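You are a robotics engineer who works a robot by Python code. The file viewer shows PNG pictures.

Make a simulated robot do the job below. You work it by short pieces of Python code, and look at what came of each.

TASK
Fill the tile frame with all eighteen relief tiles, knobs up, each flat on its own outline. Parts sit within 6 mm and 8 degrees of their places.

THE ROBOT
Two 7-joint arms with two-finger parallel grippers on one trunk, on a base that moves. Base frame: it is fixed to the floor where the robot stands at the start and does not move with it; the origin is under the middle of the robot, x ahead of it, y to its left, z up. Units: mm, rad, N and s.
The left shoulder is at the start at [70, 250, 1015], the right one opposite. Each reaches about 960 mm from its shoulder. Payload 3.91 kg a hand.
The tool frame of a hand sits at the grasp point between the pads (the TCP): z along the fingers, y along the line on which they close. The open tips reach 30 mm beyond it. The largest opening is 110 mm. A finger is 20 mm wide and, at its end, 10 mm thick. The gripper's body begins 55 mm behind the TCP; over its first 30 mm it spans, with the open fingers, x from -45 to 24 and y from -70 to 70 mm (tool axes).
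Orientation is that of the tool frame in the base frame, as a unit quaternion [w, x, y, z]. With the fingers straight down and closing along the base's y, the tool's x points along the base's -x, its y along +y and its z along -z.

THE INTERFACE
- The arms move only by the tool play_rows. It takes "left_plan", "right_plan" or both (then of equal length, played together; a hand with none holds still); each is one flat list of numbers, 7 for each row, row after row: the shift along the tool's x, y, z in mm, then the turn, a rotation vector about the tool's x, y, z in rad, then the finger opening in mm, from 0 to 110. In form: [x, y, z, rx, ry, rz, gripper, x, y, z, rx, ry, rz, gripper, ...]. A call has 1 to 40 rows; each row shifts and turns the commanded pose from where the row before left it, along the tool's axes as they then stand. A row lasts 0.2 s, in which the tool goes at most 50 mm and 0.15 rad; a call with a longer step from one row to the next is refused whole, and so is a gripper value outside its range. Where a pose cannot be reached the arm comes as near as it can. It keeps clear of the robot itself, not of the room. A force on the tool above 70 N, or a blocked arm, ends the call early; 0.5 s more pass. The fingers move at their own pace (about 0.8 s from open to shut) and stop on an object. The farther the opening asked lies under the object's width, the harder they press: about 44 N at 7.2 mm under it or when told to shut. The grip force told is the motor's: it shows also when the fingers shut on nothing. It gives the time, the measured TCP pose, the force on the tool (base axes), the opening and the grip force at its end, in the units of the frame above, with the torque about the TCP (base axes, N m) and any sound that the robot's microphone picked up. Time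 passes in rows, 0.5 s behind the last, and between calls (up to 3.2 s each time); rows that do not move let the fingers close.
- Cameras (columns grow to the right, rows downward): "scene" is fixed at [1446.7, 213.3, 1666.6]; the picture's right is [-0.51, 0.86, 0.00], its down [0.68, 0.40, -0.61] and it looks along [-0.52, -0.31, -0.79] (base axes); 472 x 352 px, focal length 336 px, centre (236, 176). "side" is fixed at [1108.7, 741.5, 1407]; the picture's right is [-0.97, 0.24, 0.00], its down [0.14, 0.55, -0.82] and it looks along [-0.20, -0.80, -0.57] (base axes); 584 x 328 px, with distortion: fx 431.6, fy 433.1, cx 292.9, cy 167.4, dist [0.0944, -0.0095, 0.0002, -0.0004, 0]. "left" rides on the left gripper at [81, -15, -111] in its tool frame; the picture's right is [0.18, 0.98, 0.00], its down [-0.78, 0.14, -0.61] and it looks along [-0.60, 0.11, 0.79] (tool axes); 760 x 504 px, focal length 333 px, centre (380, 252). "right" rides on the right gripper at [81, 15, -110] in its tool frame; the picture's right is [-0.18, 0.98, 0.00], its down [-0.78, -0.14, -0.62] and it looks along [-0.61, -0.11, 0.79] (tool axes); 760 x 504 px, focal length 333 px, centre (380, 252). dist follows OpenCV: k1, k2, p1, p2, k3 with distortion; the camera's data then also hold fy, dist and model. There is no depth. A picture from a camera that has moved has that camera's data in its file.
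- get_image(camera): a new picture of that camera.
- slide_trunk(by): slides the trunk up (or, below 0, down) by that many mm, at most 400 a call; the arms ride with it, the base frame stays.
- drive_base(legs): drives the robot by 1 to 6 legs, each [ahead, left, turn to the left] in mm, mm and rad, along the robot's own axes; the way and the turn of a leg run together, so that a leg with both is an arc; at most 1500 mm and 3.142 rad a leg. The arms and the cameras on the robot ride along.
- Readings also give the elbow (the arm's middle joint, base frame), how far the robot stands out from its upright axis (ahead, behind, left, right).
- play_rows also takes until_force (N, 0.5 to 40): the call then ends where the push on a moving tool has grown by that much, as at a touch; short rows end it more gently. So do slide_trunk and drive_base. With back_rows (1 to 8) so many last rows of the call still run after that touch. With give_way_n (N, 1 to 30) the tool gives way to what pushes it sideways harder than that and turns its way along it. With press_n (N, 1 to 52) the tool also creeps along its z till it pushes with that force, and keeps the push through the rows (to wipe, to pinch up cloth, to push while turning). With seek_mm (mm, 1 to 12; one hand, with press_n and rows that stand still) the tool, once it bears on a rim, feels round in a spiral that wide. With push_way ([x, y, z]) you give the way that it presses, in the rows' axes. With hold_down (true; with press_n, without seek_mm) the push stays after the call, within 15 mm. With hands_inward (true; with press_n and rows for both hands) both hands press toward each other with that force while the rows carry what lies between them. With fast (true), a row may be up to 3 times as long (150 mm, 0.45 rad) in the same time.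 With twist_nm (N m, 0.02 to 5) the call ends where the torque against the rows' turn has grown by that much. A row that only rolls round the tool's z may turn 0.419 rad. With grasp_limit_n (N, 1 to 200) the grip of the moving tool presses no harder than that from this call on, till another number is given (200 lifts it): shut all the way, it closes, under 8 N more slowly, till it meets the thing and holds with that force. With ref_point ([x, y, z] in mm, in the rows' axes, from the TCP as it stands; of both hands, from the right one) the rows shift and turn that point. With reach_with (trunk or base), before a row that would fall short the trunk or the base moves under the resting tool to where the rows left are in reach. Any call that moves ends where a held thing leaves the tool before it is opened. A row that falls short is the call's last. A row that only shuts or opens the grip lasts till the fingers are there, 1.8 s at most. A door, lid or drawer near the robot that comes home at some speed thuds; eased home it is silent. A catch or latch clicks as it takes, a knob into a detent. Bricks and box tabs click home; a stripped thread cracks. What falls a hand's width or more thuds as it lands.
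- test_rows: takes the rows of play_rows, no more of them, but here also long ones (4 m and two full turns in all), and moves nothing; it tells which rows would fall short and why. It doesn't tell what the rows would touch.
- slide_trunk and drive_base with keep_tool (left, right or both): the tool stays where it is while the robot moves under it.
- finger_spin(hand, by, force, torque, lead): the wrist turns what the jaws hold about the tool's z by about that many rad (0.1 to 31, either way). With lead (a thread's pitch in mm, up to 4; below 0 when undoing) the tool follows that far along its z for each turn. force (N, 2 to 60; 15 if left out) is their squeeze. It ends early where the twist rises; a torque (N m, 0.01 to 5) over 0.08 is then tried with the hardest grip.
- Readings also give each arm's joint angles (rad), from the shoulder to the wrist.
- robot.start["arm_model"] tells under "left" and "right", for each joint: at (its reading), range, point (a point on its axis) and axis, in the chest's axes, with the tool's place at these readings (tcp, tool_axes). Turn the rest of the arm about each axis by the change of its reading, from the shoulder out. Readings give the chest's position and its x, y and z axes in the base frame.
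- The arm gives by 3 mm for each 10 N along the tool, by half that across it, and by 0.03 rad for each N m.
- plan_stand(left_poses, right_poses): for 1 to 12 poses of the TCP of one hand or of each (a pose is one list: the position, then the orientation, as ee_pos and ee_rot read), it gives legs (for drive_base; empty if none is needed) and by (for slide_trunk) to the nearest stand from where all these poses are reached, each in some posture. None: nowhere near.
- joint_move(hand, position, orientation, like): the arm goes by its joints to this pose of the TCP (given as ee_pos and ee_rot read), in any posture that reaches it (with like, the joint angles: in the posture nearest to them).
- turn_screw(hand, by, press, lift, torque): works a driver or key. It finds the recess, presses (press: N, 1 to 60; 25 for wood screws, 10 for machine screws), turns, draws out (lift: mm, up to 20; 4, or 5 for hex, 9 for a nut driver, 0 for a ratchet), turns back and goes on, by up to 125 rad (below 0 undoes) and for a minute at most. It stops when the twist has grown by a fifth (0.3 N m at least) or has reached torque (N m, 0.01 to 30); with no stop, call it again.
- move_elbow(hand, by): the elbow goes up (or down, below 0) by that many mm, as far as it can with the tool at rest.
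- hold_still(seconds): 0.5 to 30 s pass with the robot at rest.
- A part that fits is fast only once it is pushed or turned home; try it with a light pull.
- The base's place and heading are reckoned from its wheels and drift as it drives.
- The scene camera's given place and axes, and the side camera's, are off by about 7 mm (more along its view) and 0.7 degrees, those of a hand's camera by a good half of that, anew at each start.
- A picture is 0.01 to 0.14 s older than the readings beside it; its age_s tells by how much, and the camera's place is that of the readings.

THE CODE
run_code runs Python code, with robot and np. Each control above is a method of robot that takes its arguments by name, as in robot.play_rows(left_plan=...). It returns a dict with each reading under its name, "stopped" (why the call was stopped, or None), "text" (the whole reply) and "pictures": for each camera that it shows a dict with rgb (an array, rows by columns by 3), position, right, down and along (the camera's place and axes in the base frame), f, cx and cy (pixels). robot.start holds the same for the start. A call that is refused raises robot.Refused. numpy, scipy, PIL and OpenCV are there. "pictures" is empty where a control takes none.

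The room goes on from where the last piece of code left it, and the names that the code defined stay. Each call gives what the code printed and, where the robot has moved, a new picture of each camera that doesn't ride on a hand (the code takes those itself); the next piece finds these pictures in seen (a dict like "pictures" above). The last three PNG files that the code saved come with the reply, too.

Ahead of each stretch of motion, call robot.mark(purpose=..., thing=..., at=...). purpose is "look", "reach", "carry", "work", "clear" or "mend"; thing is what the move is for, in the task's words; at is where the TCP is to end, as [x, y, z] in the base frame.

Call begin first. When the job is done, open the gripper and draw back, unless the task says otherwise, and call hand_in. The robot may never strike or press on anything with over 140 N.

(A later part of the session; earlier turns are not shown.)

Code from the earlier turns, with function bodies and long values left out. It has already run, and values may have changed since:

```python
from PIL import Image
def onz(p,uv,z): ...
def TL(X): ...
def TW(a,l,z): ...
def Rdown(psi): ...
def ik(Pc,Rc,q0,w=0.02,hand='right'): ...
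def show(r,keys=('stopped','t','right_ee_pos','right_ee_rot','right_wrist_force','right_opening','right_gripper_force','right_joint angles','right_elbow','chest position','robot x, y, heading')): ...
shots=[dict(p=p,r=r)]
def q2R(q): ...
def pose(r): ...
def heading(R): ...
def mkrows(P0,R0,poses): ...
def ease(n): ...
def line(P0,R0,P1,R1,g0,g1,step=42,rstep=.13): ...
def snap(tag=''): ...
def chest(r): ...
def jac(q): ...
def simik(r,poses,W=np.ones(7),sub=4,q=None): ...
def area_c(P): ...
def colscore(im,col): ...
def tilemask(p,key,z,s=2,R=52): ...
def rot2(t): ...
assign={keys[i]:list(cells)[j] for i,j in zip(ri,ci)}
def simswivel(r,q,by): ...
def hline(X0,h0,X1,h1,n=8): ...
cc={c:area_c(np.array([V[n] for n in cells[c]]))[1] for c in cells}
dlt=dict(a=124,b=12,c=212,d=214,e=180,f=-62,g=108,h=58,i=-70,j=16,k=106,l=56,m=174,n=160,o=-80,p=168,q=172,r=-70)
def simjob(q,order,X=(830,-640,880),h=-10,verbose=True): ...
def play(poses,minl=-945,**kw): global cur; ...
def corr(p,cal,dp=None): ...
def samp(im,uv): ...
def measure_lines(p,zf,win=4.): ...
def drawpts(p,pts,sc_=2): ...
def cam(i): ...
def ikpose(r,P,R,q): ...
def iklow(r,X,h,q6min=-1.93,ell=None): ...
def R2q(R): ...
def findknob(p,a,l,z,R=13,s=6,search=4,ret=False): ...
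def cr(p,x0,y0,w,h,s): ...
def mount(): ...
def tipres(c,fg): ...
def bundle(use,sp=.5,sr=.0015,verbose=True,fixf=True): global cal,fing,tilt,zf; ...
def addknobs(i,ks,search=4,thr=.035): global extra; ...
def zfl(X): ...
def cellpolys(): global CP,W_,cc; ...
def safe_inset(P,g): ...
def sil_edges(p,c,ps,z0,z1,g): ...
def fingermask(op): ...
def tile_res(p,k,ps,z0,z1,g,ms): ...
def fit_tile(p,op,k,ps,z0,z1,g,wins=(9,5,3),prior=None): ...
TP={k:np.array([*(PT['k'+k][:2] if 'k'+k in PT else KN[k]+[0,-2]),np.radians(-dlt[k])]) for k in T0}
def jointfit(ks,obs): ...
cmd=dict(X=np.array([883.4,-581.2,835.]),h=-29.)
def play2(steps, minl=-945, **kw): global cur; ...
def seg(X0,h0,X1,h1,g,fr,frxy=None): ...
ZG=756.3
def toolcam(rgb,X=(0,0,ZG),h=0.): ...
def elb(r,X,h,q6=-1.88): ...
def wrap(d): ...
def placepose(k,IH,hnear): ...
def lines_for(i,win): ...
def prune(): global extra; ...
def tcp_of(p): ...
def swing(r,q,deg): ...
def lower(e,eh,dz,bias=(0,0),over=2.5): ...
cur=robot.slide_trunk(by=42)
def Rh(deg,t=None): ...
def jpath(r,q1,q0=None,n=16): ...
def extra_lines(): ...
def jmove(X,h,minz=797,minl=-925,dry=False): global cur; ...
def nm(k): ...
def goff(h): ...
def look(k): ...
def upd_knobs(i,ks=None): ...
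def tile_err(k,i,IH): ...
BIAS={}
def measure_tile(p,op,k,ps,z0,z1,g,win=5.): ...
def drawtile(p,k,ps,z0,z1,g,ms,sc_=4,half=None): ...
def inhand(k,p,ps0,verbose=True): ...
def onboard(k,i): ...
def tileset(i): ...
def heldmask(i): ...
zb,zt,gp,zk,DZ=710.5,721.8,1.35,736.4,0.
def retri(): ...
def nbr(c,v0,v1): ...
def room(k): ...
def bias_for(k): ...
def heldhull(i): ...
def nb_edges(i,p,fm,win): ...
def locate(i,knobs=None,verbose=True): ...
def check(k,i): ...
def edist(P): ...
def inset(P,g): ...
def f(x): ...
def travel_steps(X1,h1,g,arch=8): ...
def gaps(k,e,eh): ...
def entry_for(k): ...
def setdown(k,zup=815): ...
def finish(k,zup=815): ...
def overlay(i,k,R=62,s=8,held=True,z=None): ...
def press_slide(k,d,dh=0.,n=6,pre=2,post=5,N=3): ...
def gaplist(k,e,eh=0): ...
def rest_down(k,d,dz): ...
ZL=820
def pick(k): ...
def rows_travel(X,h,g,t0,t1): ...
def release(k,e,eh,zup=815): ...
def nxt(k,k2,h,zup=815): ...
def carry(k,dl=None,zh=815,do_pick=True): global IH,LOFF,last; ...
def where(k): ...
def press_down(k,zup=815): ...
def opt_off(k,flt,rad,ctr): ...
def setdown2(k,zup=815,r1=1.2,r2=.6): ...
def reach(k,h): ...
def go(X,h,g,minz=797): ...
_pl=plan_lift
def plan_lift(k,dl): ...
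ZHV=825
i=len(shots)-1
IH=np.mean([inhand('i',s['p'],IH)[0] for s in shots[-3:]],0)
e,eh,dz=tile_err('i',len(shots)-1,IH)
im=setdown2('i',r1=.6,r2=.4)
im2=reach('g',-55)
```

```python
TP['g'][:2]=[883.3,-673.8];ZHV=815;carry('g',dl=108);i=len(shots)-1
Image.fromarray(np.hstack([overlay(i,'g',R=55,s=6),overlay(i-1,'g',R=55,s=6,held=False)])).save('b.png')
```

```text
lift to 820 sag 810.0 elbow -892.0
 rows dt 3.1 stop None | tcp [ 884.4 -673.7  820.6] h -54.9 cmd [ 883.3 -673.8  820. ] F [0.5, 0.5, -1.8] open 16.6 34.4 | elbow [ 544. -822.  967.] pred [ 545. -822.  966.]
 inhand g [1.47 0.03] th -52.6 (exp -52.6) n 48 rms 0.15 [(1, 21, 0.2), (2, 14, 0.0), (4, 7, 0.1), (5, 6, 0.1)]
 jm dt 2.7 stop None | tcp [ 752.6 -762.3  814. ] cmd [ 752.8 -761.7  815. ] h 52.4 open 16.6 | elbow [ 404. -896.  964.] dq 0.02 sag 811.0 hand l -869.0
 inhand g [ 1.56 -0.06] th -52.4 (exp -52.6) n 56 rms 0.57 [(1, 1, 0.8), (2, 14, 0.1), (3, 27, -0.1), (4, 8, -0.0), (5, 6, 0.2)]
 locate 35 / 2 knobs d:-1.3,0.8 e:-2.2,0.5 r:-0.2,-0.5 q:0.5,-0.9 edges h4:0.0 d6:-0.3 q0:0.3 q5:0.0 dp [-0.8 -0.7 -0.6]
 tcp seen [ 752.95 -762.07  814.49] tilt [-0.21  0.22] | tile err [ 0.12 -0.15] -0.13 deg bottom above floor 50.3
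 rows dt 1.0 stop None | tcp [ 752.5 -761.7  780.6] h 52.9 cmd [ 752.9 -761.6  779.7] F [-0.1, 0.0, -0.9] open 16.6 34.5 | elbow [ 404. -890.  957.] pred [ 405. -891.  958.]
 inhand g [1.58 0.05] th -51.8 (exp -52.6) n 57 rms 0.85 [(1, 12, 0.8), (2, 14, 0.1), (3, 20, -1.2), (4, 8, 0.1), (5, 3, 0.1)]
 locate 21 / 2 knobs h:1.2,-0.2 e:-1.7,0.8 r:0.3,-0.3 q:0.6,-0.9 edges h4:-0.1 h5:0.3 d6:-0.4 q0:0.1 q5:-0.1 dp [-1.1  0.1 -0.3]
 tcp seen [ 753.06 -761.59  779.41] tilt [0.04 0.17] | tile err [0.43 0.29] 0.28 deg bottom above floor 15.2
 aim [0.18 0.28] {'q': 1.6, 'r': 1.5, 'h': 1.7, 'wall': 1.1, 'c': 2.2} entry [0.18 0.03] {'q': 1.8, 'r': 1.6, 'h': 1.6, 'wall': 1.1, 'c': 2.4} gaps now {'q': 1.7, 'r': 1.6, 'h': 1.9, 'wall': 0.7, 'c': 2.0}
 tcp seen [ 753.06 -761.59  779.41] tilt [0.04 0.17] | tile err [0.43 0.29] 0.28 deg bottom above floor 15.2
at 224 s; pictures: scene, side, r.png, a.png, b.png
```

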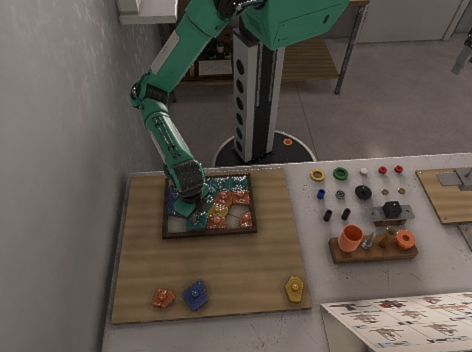

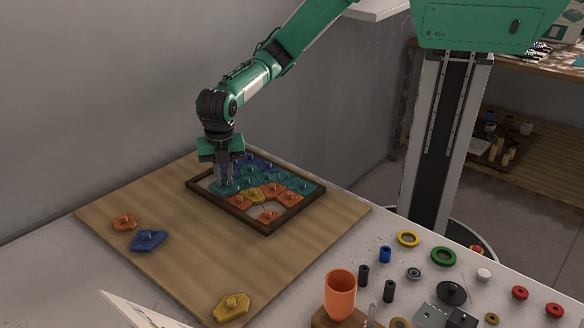

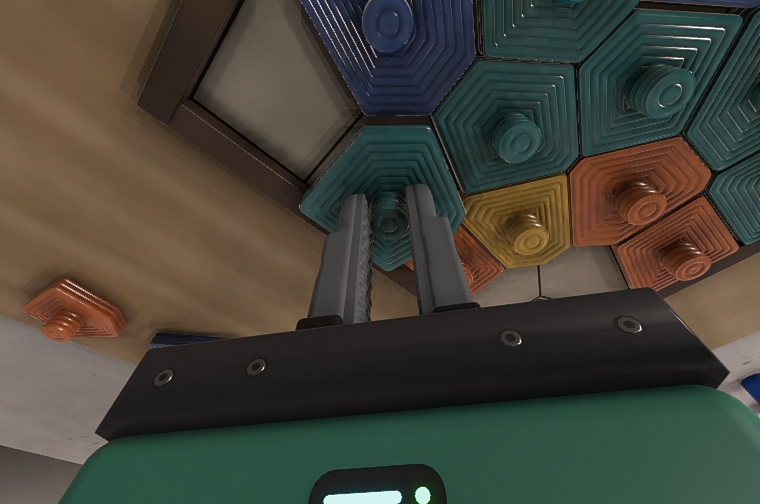

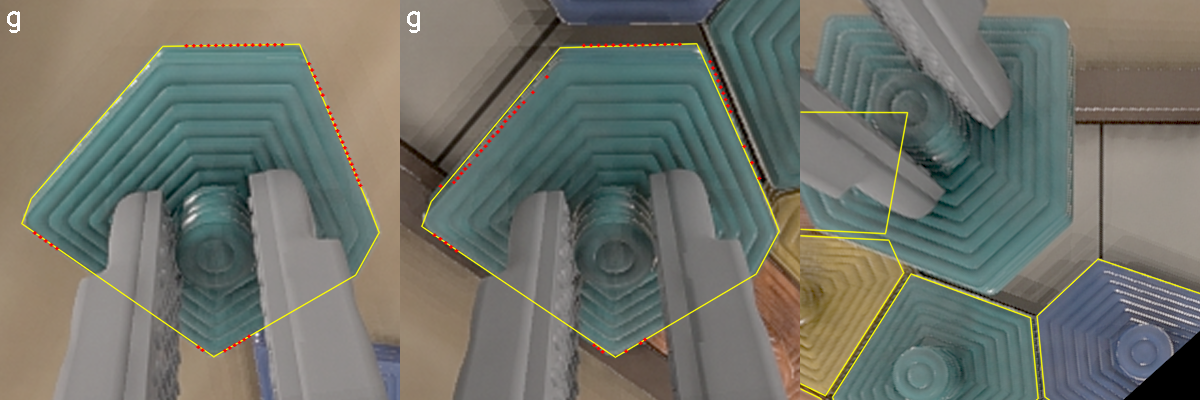

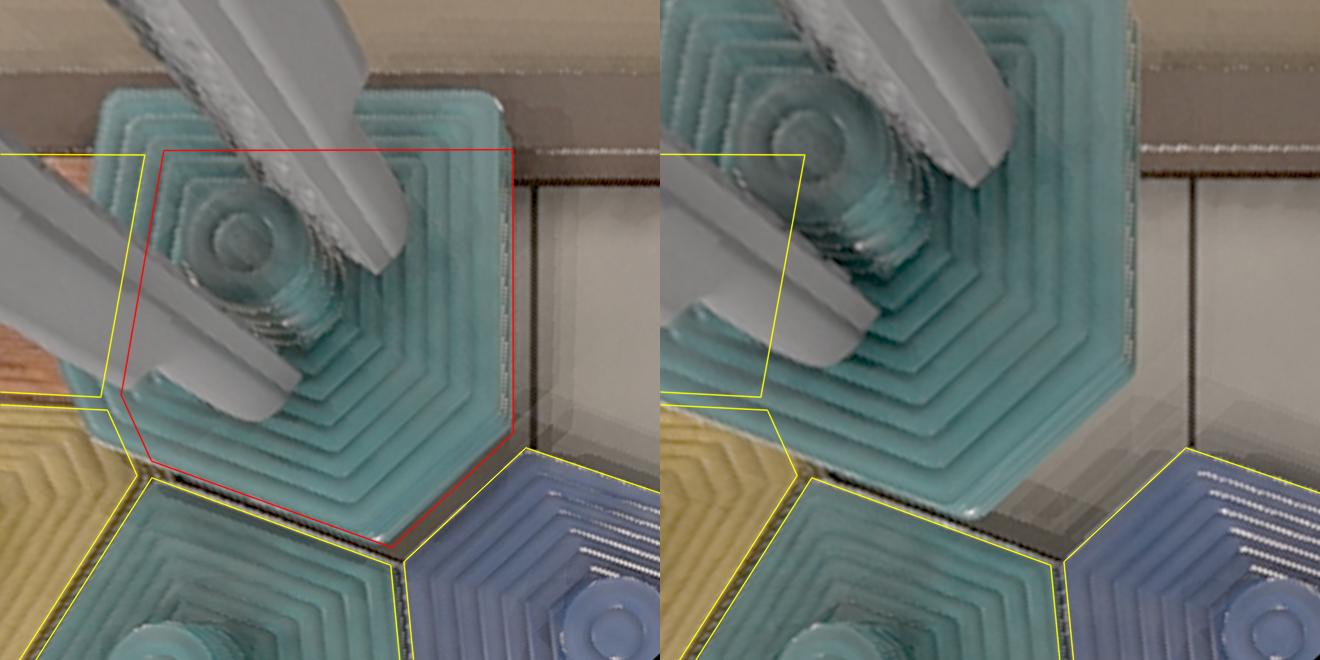

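```python
tags=[s.get('tag') for s in shots];ii=tags.index('hov i');print('stand corner',TL(onz(cam(ii),[[508,244],[700,194]],706)))
ip=tags.index('hov p')
for th_ in(80,):
    ps,ms,e=fit_tile(cam(ip),32,'o',[985,-484,np.radians(th_)],zb,zt,gp,wins=(14,9,5));print(ps[:2],np.degrees(ps[2]),len(ms),e)
res=[]
for th_ in range(0,360,10):
    ps,ms,e=fit_tile(cam(ip),32,'o',[985,-484,np.radians(th_)],zb,zt,gp,wins=(14,9,5));res.append((-(np.abs(tile_res(cam(ip),'o',ps,zb,zt,gp,ms))<.7).sum(),round(np.degrees(ps[2]),1),ps))
res.sort(key=lambda x:x[0]);print([(int(-r_[0]),r_[1]) for r_ in res[:10]]);TP['o']=res[0][2];dlt['o']=wrap(-res[0][1]);print(dlt['o'])
im=setdown2('g',r1=.8,r2=.6);Image.fromarray(im).save('a.png')
```

```text
stand corner [[1025.16 -419.49  706.  ]
 [1028.63 -261.9   706.  ]]
[ 988.74 -484.96] 77.0247286336355 89 1.7874579966451731
[(86, np.float64(257.2)), (85, np.float64(257.2)), (85, np.float64(257.2)), (84, np.float64(257.2)), (84, np.float64(257.2)), (83, np.float64(256.8)), (83, np.float64(257.2)), (72, np.float64(258.3)), (40, np.float64(97.6)), (40, np.float64(97.8))]
102.80000000000001
 stage1 [0.98 0.03] {'q': 2.2, 'r': 2.3, 'h': 2.1, 'wall': 0.3, 'c': 2.3} stage2 [-0.42  0.03] {'q': 1.6, 'r': 1.0, 'h': 1.1, 'wall': 1.7, 'c': 2.5} aim [0.18 0.28]
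 rows dt 2.0 stop stopped in row 6 (right hand): the force on the tool changed by as much as was asked; the commanded pose now lies on the row's line, as far along as the tool got | tcp [ 751.9 -760.8  763.6] h 52.6 cmd [ 752.7 -761.5  762. ] F [-0.8, 1.0, 0.6] open 16.6 33.6 | elbow [ 401. -890.  956.] pred [ 402. -887.  954.]
 locate 5 / 1 knobs h:1.1,-0.2 e:-0.6,-1.5 r:2.0,-0.2 q:0.5,-1.1 edges h4:-0.2 d6:-0.7 q0:0.0 q5:-0.2 dp [-0.2 -0.4 -0.2]
 tcp seen [ 752.04 -761.09  763.72] tilt [0.08 0.12] | tile err [-0.54  0.74] -0.19 deg bottom above floor -0.5
 gaps {'q': 0.9, 'r': 0.6, 'h': 1.5, 'wall': 1.7, 'c': 1.9}
 rows dt 1.7 stop None | tcp [ 752.9 -762.4  816.6] h 52.6 cmd [ 751.9 -760.8  815. ] F [0.0, -0.2, 0.5] open 31.6 0.1 | elbow [ 408. -900.  965.] pred [ 409. -900.  967.]
 locate 13 / 1 knobs d:-1.0,0.7 e:-0.6,0.3 r:1.3,-0.3 q:0.4,-0.9 edges h4:-0.0 h5:0.3 d6:-0.2 r4:-0.4 q0:0.3 q5:0.2 dp [-0.4 -1.1 -0.9]
 placed g off [-0.3   1.41] -0.1 deg n 44 knob off [-1.3   1.61] 0.06
at 227 s; pictures: scene, side, r.png, a.png
```

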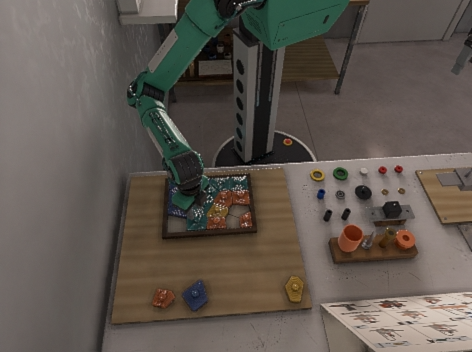

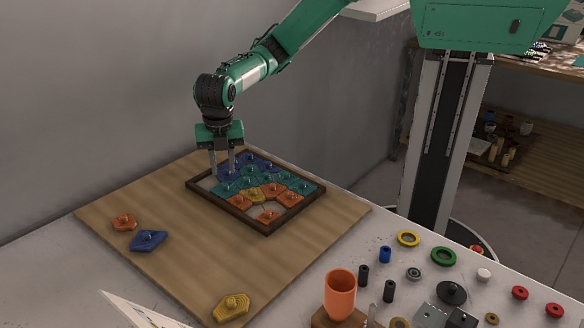

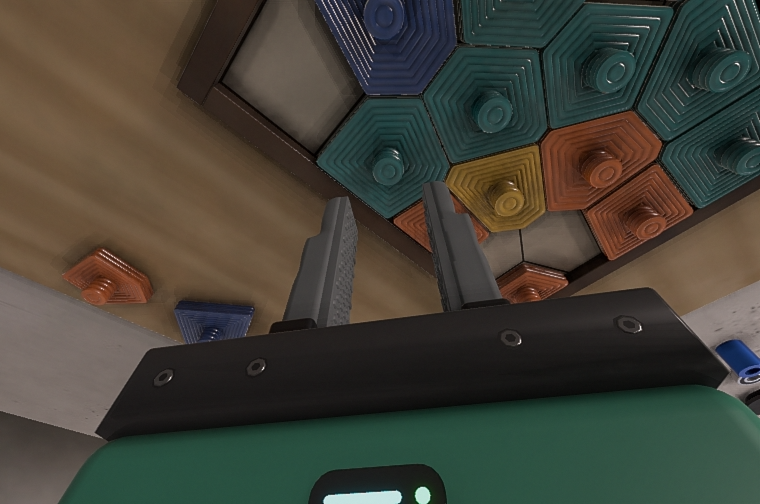

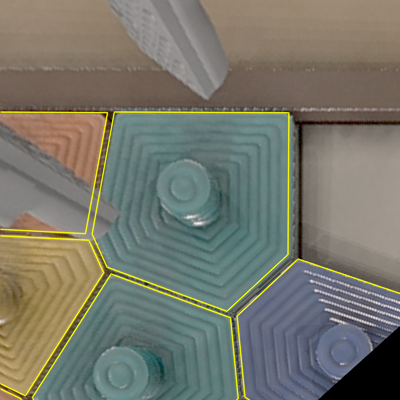

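```python
Image.fromarray(reach('l',0)).save('a.png')
```

```text
jm dt 2.5 stop None | tcp [ 984.2 -765.7  825.1] cmd [ 983.  -765.8  825. ] h 0.3 open 31.6 | elbow [ 614. -721.  975.] dq 0.02 sag 817.0 hand l -879.0
 look l [ 985.47 -765.88] th -55.5 n 108 rms 0.18 knob [ 984.8  -765.84] 0.056 knob in tile [-0.41 -0.53] [(0, 12, 0.3), (1, 41, -0.1), (2, 36, 0.1), (3, 19, -0.1)]
at 230 s; pictures: scene, side, r.png, a.png
```

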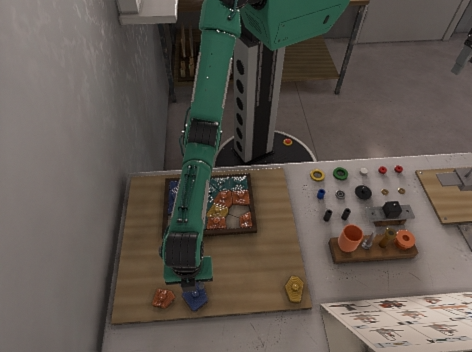

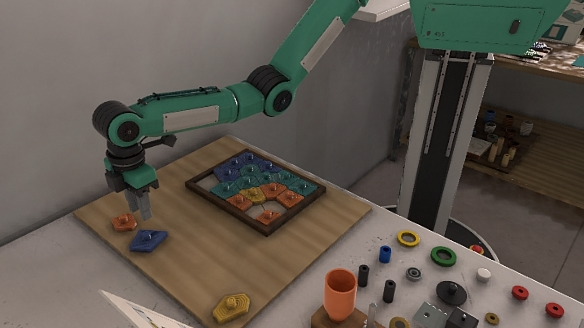

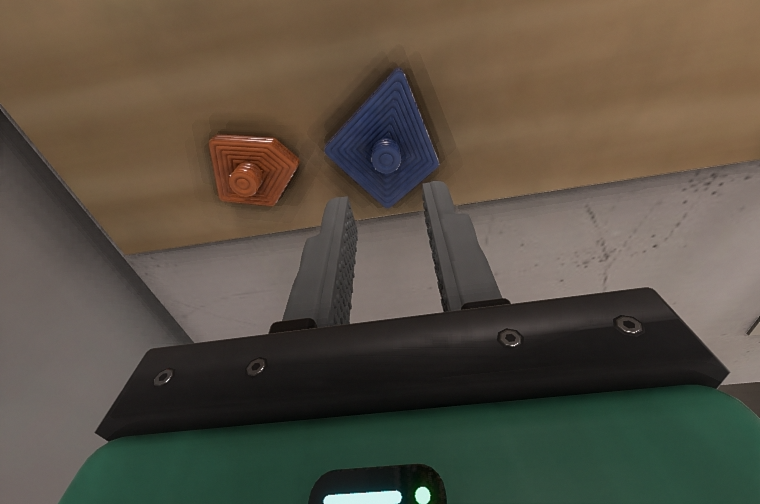

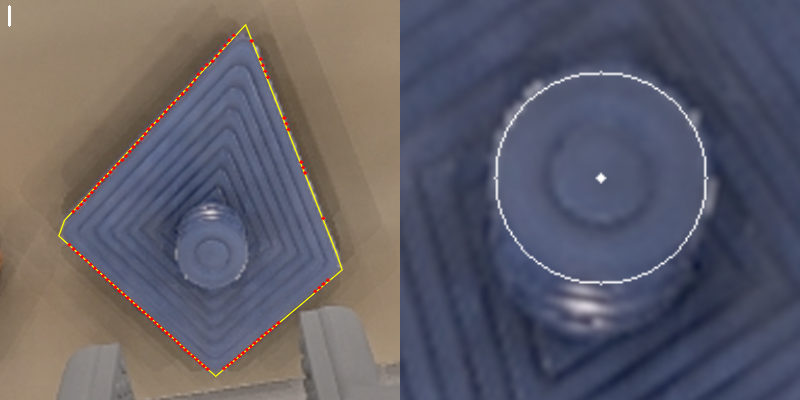

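```python
ps,ms,e=fit_tile(cam(len(shots)-1),32,'k',TP['k'],zb,zt,gp);print(ps[:2],np.degrees(ps[2]),len(ms),e);TP['k']=ps
TP['l'][0]-=.5;carry('l',dl=55);i=len(shots)-1
Image.fromarray(np.hstack([overlay(i,'l',R=55,s=6),overlay(i-1,'l',R=55,s=6,held=False)])).save('b.png')
```

```text
[ 984.81 -857.35] -107.71120168756086 58 0.10586102164319314
 lift to 820 sag 800.0 elbow -897.0
 rows dt 3.0 stop None | tcp [ 987.4 -766.8  821.2] h -0.3 cmd [ 985.  -765.9  820. ] F [0.8, -1.0, 0.2] open 16.8 32.4 | elbow [ 618. -720.  979.] pred [ 618. -722.  973.]
 inhand l [-1.59 -0.07] th -55.4 (exp -55.5) n 64 rms 0.10 [(0, 12, -0.0), (1, 36, -0.0), (2, 10, -0.2), (3, 6, -0.1)]
 jm dt 2.6 stop None | tcp [ 755.4 -824.   814.1] cmd [ 754.8 -823.9  815. ] h 55.3 open 16.8 | elbow [ 390. -900.  963.] dq 0.02 sag 800.0 hand l -936.0
 inhand l [-1.39  0.09] th -55.5 (exp -55.4) n 61 rms 0.81 [(0, 11, 0.3), (1, 35, -0.2), (2, 9, -0.1), (3, 6, -0.1)]
 locate 7 / 1 knobs h:0.3,0.3 j:0.0,-1.0 e:0.6,0.2 r:0.8,-0.3 q:0.0,-0.6 edges d6:-0.5 c3:0.1 q0:0.2 q5:0.0 dp [-0.4 -1.1  0.2]
 tcp seen [ 755.15 -823.69  815.16] tilt [ 0.07 -0.14] | tile err [0.29 0.71] -0.20 deg bottom above floor 51.0
 rows dt 0.9 stop None | tcp [ 755.8 -825.2  779.1] h 55.7 cmd [ 754.5 -824.   779. ] F [0.1, 0.2, -0.1] open 16.8 32.6 | elbow [ 387. -892.  958.] pred [ 388. -893.  955.]
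 inhand l [-1.36  0.09] th -55.3 (exp -55.4) n 76 rms 0.58 [(0, 24, 0.2), (1, 38, -0.1), (2, 9, 0.1), (3, 5, 0.0)]
 locate 0 / 0 knobs r:0.5,-0.5 edges  dp [-0.9 -0.8 -0.1]
 tcp seen [ 755.17 -823.55  779.32] tilt [ 0.04 -0.02] | tile err [0.29 0.94] 0.27 deg bottom above floor 15.1
 aim [0.11 0.81] {'h': 1.3, 'wall': 1.1, 'g': 2.4} entry [-0.14  0.56] {'h': 1.2, 'wall': 1.4, 'g': 2.7} gaps now {'h': 1.4, 'wall': 0.8, 'g': 2.2}
 tcp seen [ 755.17 -823.55  779.32] tilt [ 0.04 -0.02] | tile err [0.29 0.94] 0.27 deg bottom above floor 15.1
at 236 s; pictures: scene, side, r.png, a.png, b.png
```

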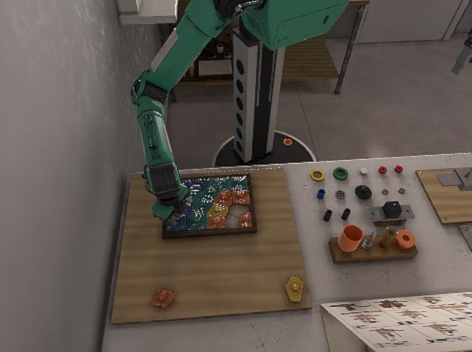

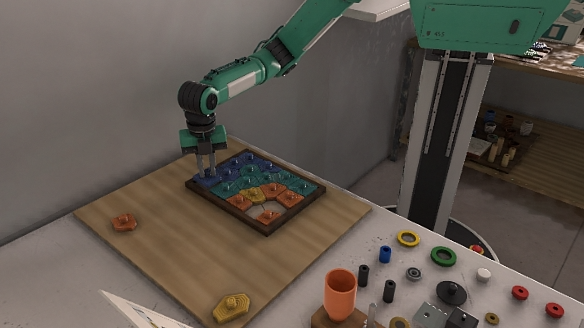

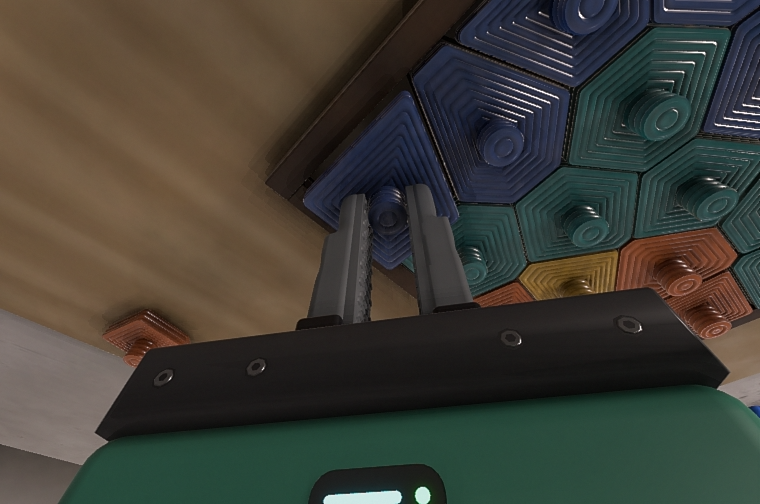

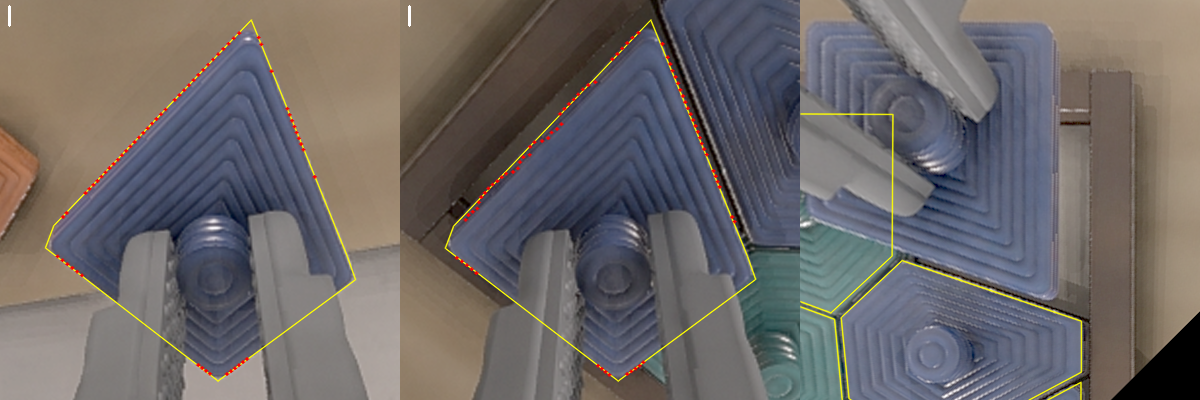

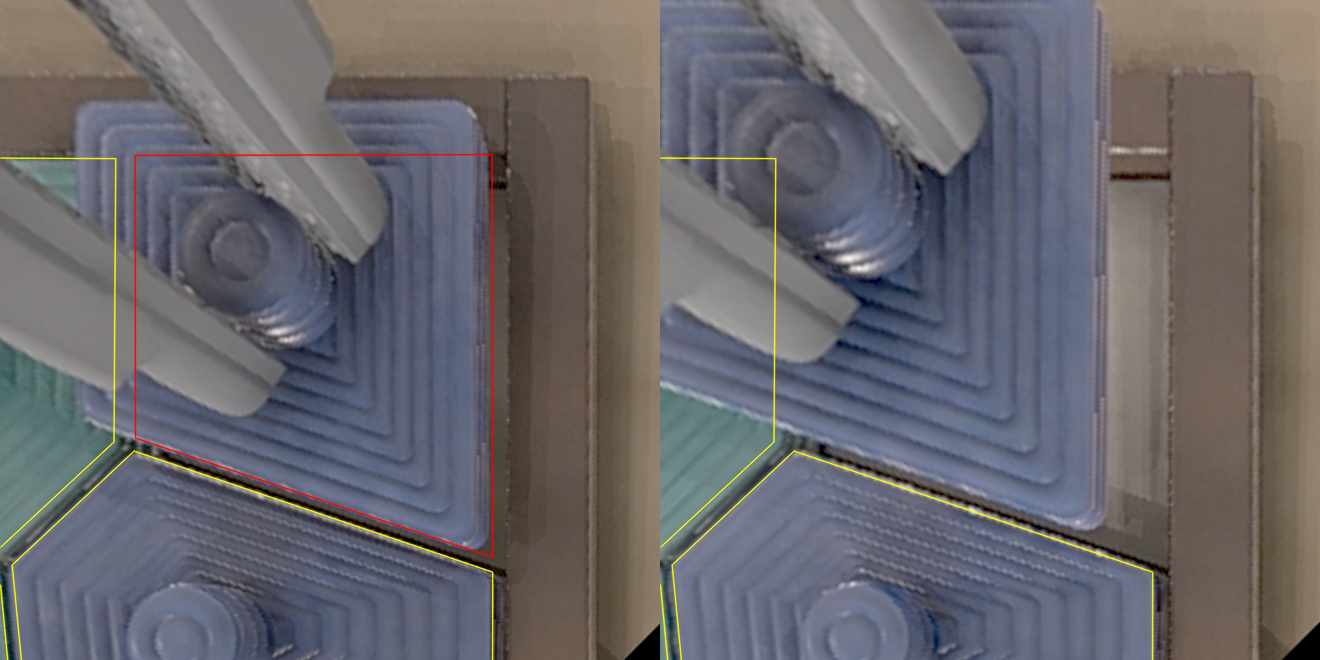

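```python
im=setdown2('l',r1=.9,r2=.6);Image.fromarray(im).save('a.png');im2=reach('k',-45);Image.fromarray(np.hstack([im,im2[:,:400]])).save('a.png')
```

```text
stage1 [0.56 0.06] {'h': 2.0, 'wall': 0.7, 'g': 3.2} stage2 [-0.54  0.96] {'h': 0.7, 'wall': 1.8, 'g': 2.3} aim [0.11 0.81]
 rows dt 2.0 stop stopped in row 6 (right hand): the force on the tool changed by as much as was asked; the commanded pose now lies on the row's line, as far along as the tool got | tcp [ 752.6 -823.2  764.5] h 55.7 cmd [ 754.4 -824.1  761.4] F [0.3, -0.3, -0.9] open 16.8 32.3 | elbow [ 387. -889.  954.] pred [ 387. -889.  952.]
 locate 0 / 0 knobs  edges  dp [0. 0. 0.]
 tcp seen [ 755.73 -822.41  764.28] tilt [-0.09 -0.1 ] | tile err [0.75 2.01] 0.26 deg bottom above floor 0.1
 gaps {'h': 1.5, 'wall': 0.4, 'g': 1.1}
 rows dt 1.7 stop None | tcp [ 754.7 -823.2  814.5] h 55.7 cmd [ 752.6 -823.2  815. ] F [0.8, 0.1, -0.6] open 32.1 0.0 | elbow [ 391. -901.  965.] pred [ 392. -902.  964.]
 locate 6 / 1 knobs h:0.5,0.6 j:0.1,-0.7 e:0.6,0.2 r:0.9,-0.2 q:0.1,-0.7 edges h4:-0.5 d6:-0.3 q0:0.3 q5:0.2 dp [ 0.2 -1.6 -0.4]
 placed l off [0.49 1.65] 0.2 deg n 44 knob off [-1.31  1.45] 0.052
 jm dt 3.4 stop None | tcp [ 984.5 -857.8  825. ] cmd [ 984.8 -857.4  825. ] h -45.1 open 32.1 | elbow [ 632. -735.  999.] dq 0.02 sag 816.0 hand l -972.0
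 look k [ 983.37 -857.32] th -107.2 n 61 rms 0.12 knob [ 982.61 -857.15] 0.062 knob in tile [ 0.07 -0.77] [(0, 2, -0.0), (1, 10, 0.1), (2, 3, -0.4), (3, 25, 0.0), (4, 21, 0.1)]
at 244 s; pictures: scene, side, r.png, a.png
```

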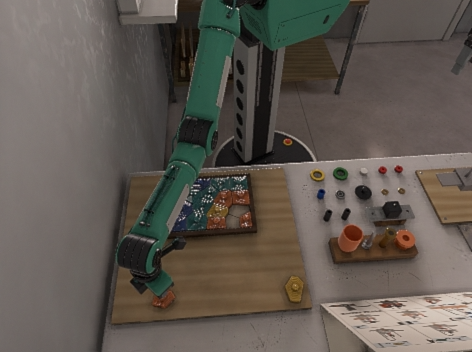

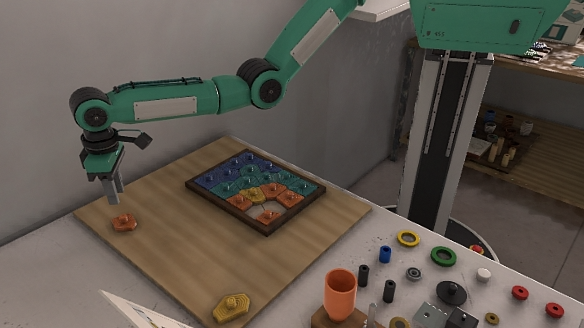

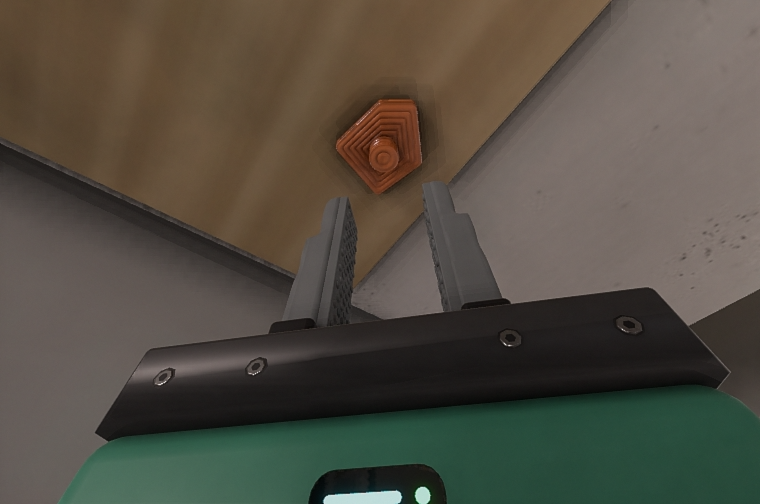

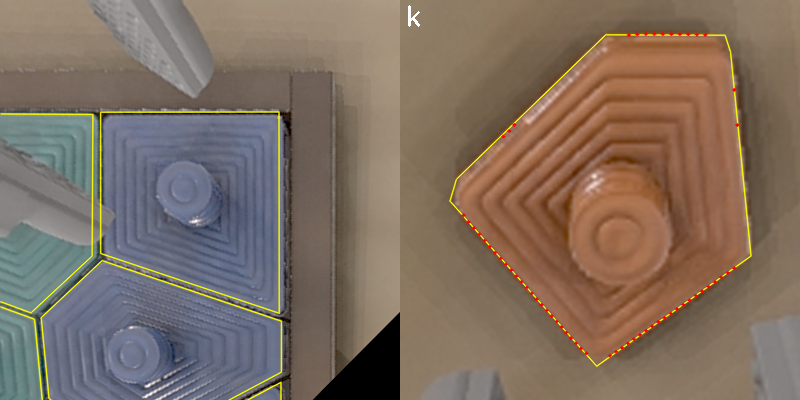

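```python
TP['k'][0]+=.4;carry('k',dl=107);i=len(shots)-1
Image.fromarray(np.hstack([overlay(i,'k',R=55,s=6),overlay(i-1,'k',R=55,s=6,held=False)])).save('b.png')
```

```text
lift to 820 sag 819.0 elbow -872.0
 rows dt 3.2 stop None | tcp [ 983.2 -856.9  821. ] h -45.0 cmd [ 983.8 -857.3  820. ] F [-0.2, -0.9, -0.7] open 16.9 31.1 | elbow [ 629. -733.  993.] pred [ 633. -735.  996.]
 inhand k [ 0.54 -0.19] th -62.2 (exp -62.2) n 29 rms 0.38 [(0, 5, -0.1), (1, 10, -0.0), (2, 5, -0.0), (4, 9, -0.4)]
 jm dt 3.1 stop None | tcp [ 758.4 -646.   815.5] cmd [ 758.3 -647.1  815. ] h 62.4 open 16.9 | elbow [ 467. -874.  963.] dq 0.02 sag 818.0 hand l -939.0
 inhand k [ 0.66 -0.17] th -62.7 (exp -62.2) n 43 rms 0.23 [(0, 4, -0.3), (1, 10, 0.0), (2, 21, -0.1), (4, 8, -0.4)]
 locate 5 / 1 knobs b:-1.6,-0.3 c:-0.4,-1.1 q:0.5,0.8 edges c3:0.0 q0:0.1 q5:0.0 dp [-1.1 -1.3 -0.8]
 tcp seen [ 758.65 -646.83  814.93] tilt [-0.1  -0.13] | tile err [-0.96  0.38] -0.14 deg bottom above floor 50.7
 rows dt 1.0 stop None | tcp [ 758.  -646.3  779.8] h 62.4 cmd [ 758.1 -647.2  779.3] F [-0.4, -0.7, -0.4] open 16.9 31.7 | elbow [ 458. -868.  956.] pred [ 460. -871.  956.]
 inhand k [ 0.76 -0.15] th -62.2 (exp -62.5) n 39 rms 0.25 [(0, 4, -0.2), (1, 10, 0.1), (2, 21, -0.1), (4, 4, -0.6)]
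 locate 0 / 0 knobs b:-0.0,-0.4 d:-0.3,1.1 c:-0.5,-1.4 q:0.9,-0.3 edges q0:-0.1 q5:-0.0 dp [-0.  -0.7 -0.8]
 tcp seen [ 758.1  -647.13  778.18] tilt [-0.06 -0.22] | tile err [-1.49  0.01] -0.15 deg bottom above floor 14.0
 aim [-0.49 -0.06] {'q': 2.3, 'c': 1.0, 'wall': 1.7, 'f': 1.4} entry [-1.24  0.19] {'q': 2.0, 'c': 1.3, 'wall': 2.5, 'f': 1.1} gaps now {'q': 1.8, 'c': 1.2, 'wall': 2.7, 'f': 1.3}
 tcp seen [ 758.1  -647.13  778.18] tilt [-0.06 -0.22] | tile err [-1.49  0.01] -0.15 deg bottom above floor 14.0
at 251 s; pictures: scene, side, r.png, a.png, b.png
```

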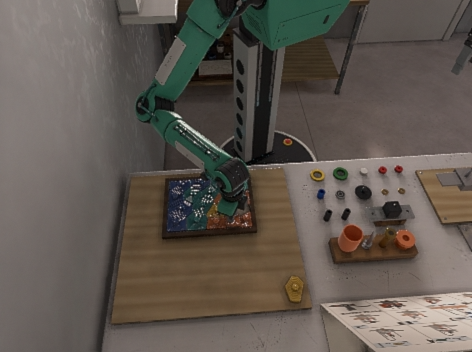

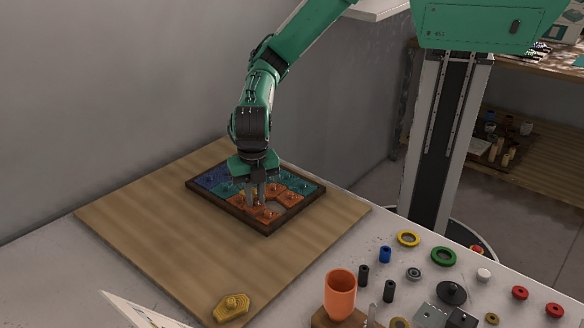

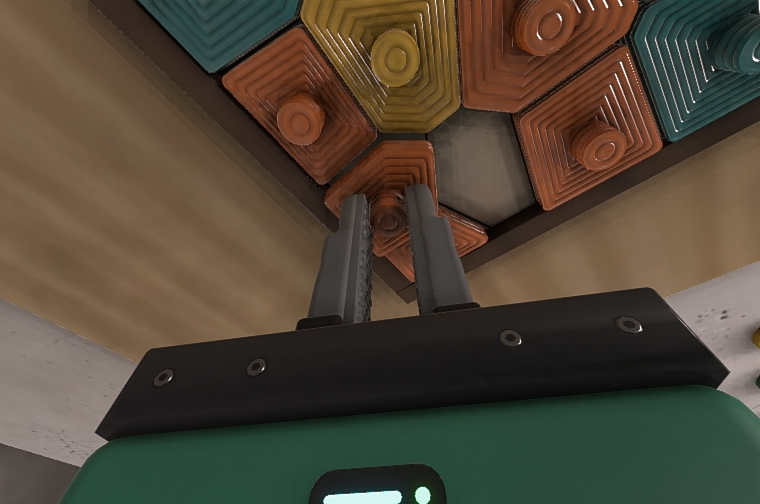

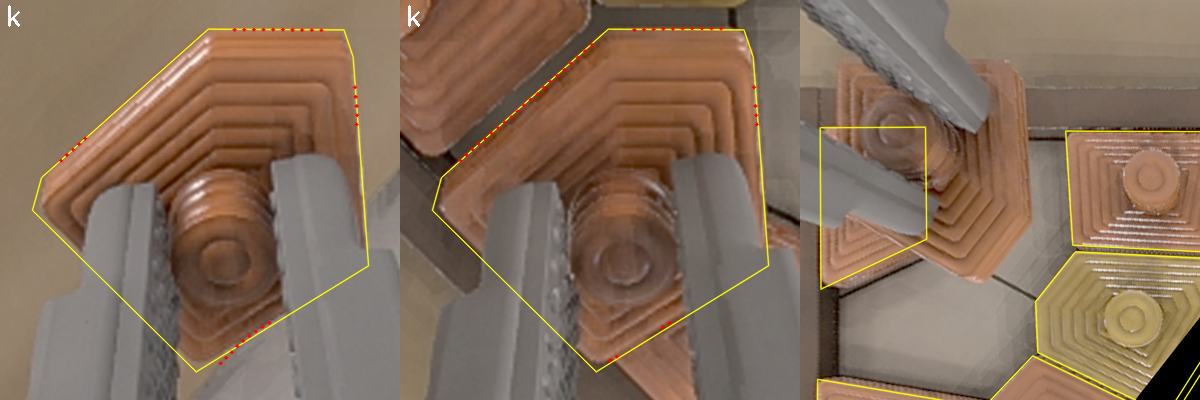

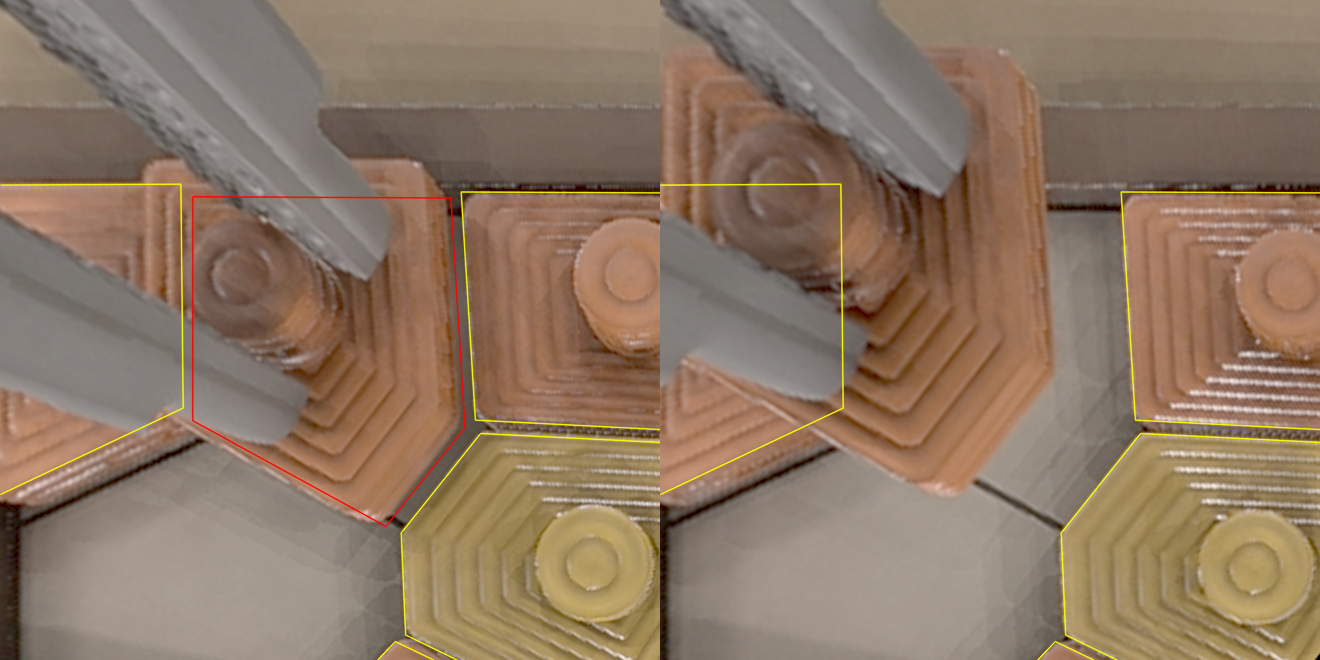

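```python
BIAS['k']=np.array([.7,0]);im=setdown('k');Image.fromarray(im).save('a.png');im2=reach('o',-30);Image.fromarray(np.hstack([im,im2[:,:400]])).save('a.png')
```

```text
entry [-1.04  0.19] {'q': 2.2, 'c': 1.3, 'wall': 2.3, 'f': 1.1}
 rows dt 1.9 stop stopped in row 6 (right hand): the force on the tool changed by as much as was asked; the commanded pose now lies on the row's line, as far along as the tool got | tcp [ 759.6 -645.7  765.3] h 62.4 cmd [ 759.7 -647.3  762.8] F [0.4, 1.1, 0.5] open 16.9 30.7 | elbow [ 458. -866.  953.] pred [ 458. -868.  953.]
 locate 0 / 0 knobs b:0.6,-0.2 d:-0.6,0.8 c:-0.2,-1.4 q:0.7,-0.4 edges d6:-0.2 q0:-0.1 dp [-1.1 -1.3 -0.4]
 tcp seen [ 759.91 -647.27  764.59] tilt [-0.06 -0.14] | tile err [ 0.32 -0.07] -0.11 deg bottom above floor 0.4
 gaps {'q': 2.8, 'c': 1.0, 'wall': 0.9, 'f': 1.3}
 rows dt 1.7 stop None | tcp [ 760.  -648.   815.8] h 62.4 cmd [ 759.6 -645.7  815. ] F [0.2, -0.2, -0.1] open 31.8 0.0 | elbow [ 467. -877.  964.] pred [ 469. -877.  965.]
 locate 0 / 0 knobs b:-1.0,-0.2 c:-0.3,-1.2 q:1.2,-0.0 edges c3:-0.3 dp [-0.2 -0.9 -0.6]
 placed k off [ 0.18 -0.22] -0.1 deg n 32 knob off [-0.82  0.98] 0.062
 jm dt 2.4 stop None | tcp [ 989.4 -485.6  825.3] cmd [ 988.4 -486.5  825. ] h -30.2 open 31.8 | elbow [ 627. -568.  977.] dq 0.0 sag 811.0 hand l -765.0
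 look o [ 986.75 -486.95] th 258.4 n 65 rms 0.19 knob [ 985.57 -486.93] 0.06 knob in tile [ 0.22 -1.16] [(0, 10, -0.2), (1, 11, 0.1), (2, 2, 0.2), (3, 12, 0.0), (4, 22, -0.1), (5, 8, 0.4)]
at 257 s; pictures: scene, side, r.png, a.png
```

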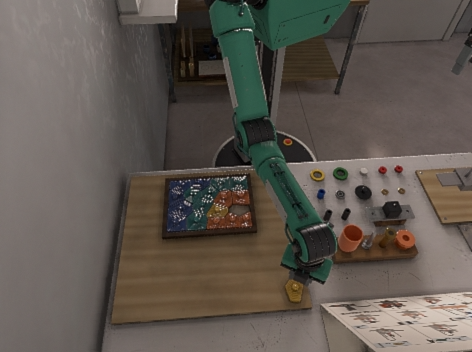

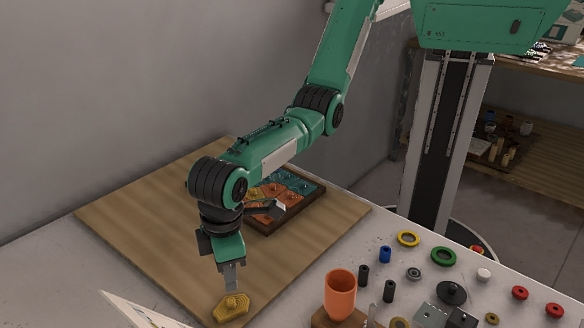

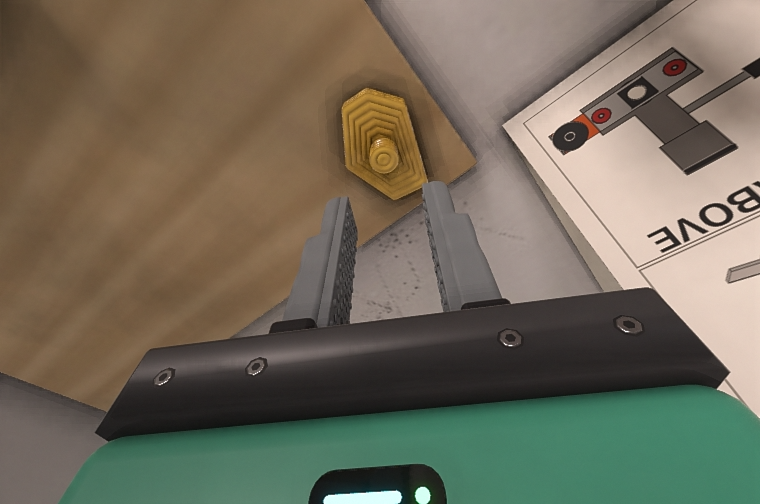

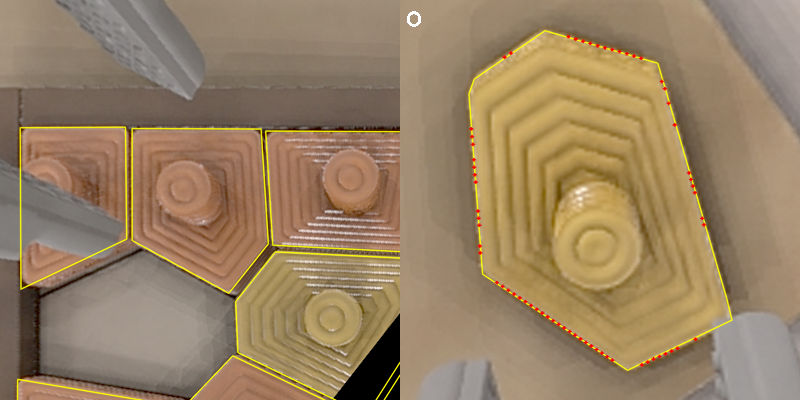

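```python
carry('o',dl=102);i=len(shots)-1
Image.fromarray(np.hstack([overlay(i,'o',R=55,s=6),overlay(i-1,'o',R=55,s=6,held=False)])).save('b.png')
```

```text
lift to 820 sag 809.0 elbow -877.0
 rows dt 3.0 stop None | tcp [ 987.2 -485.4  820.2] h -30.1 cmd [ 986.8 -487.   820. ] F [-0.2, 1.3, -0.7] open 16.6 32.0 | elbow [ 625. -567.  974.] pred [ 624. -568.  973.]
 inhand o [ 1.49 -0.08] th -71.2 (exp -71.6) n 33 rms 0.20 [(0, 6, -0.2), (1, 11, -0.0), (2, 1, 0.3), (3, 8, -0.3), (4, 7, -0.1)]
 jm dt 2.6 stop None | tcp [ 716.9 -622.7  815. ] cmd [ 717.  -622.8  815. ] h 71.3 open 16.6 | elbow [ 452. -885.  964.] dq 0.02 sag 808.0 hand l -746.0
 inhand o [ 1.24 -0.14] th -68.6 (exp -71.2) n 29 rms 0.36 [(0, 2, 0.1), (1, 11, 0.0), (2, 5, -0.1), (3, 3, 0.7), (4, 8, -0.1)]
 locate 0 / 0 knobs b:0.1,-0.2 d:-1.8,1.2 c:-0.4,-0.1 q:0.4,-0.6 m:-0.1,-0.6 k:1.6,-0.3 edges d6:-0.1 dp [ 0.4 -0.7 -0.8]
 tcp seen [ 717.37 -622.6   814.2 ] tilt [ 0.07 -0.  ] | tile err [ 1.   -0.13] 1.34 deg bottom above floor 50.0
 rows dt 0.9 stop None | tcp [ 717.6 -622.6  780.6] h 70.2 cmd [ 716.6 -622.9  780. ] F [-0.9, 0.1, -1.1] open 16.6 31.4 | elbow [ 446. -876.  957.] pred [ 445. -877.  956.]
 inhand o [ 1.45 -0.14] th -71.2 (exp -70.0) n 27 rms 0.15 [(0, 4, 0.3), (1, 11, -0.1), (2, 7, 0.1), (4, 5, -0.0)]
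 locate 0 / 0 knobs b:-0.7,-0.1 d:-1.0,1.0 c:-0.0,-0.3 q:0.7,-1.4 m:0.6,-0.4 k:2.6,-0.0 edges d6:-0.3 dp [-0.6 -0.9 -0.7]
 tcp seen [ 717.44 -623.55  779.98] tilt [-0.13 -0.01] | tile err [ 0.93 -1.1 ] 0.34 deg bottom above floor 15.8
 aim [ 0.55 -0.25] {'b': 1.5, 'd': 1.6, 'q': 2.0, 'k': 1.5, 'f': 1.5, 'wall': 1.5} entry [ 0.55 -0.25] {'b': 1.5, 'd': 1.6, 'q': 2.0, 'k': 1.5, 'f': 1.5, 'wall': 1.5} gaps now {'b': 1.9, 'd': 1.3, 'q': 1.1, 'k': 0.6, 'f': 1.7, 'wall': 2.3}
 tcp seen [ 717.44 -623.55  779.98] tilt [-0.13 -0.01] | tile err [ 0.93 -1.1 ] 0.34 deg bottom above floor 15.8
at 263 s; pictures: scene, side, r.png, a.png, b.png
```

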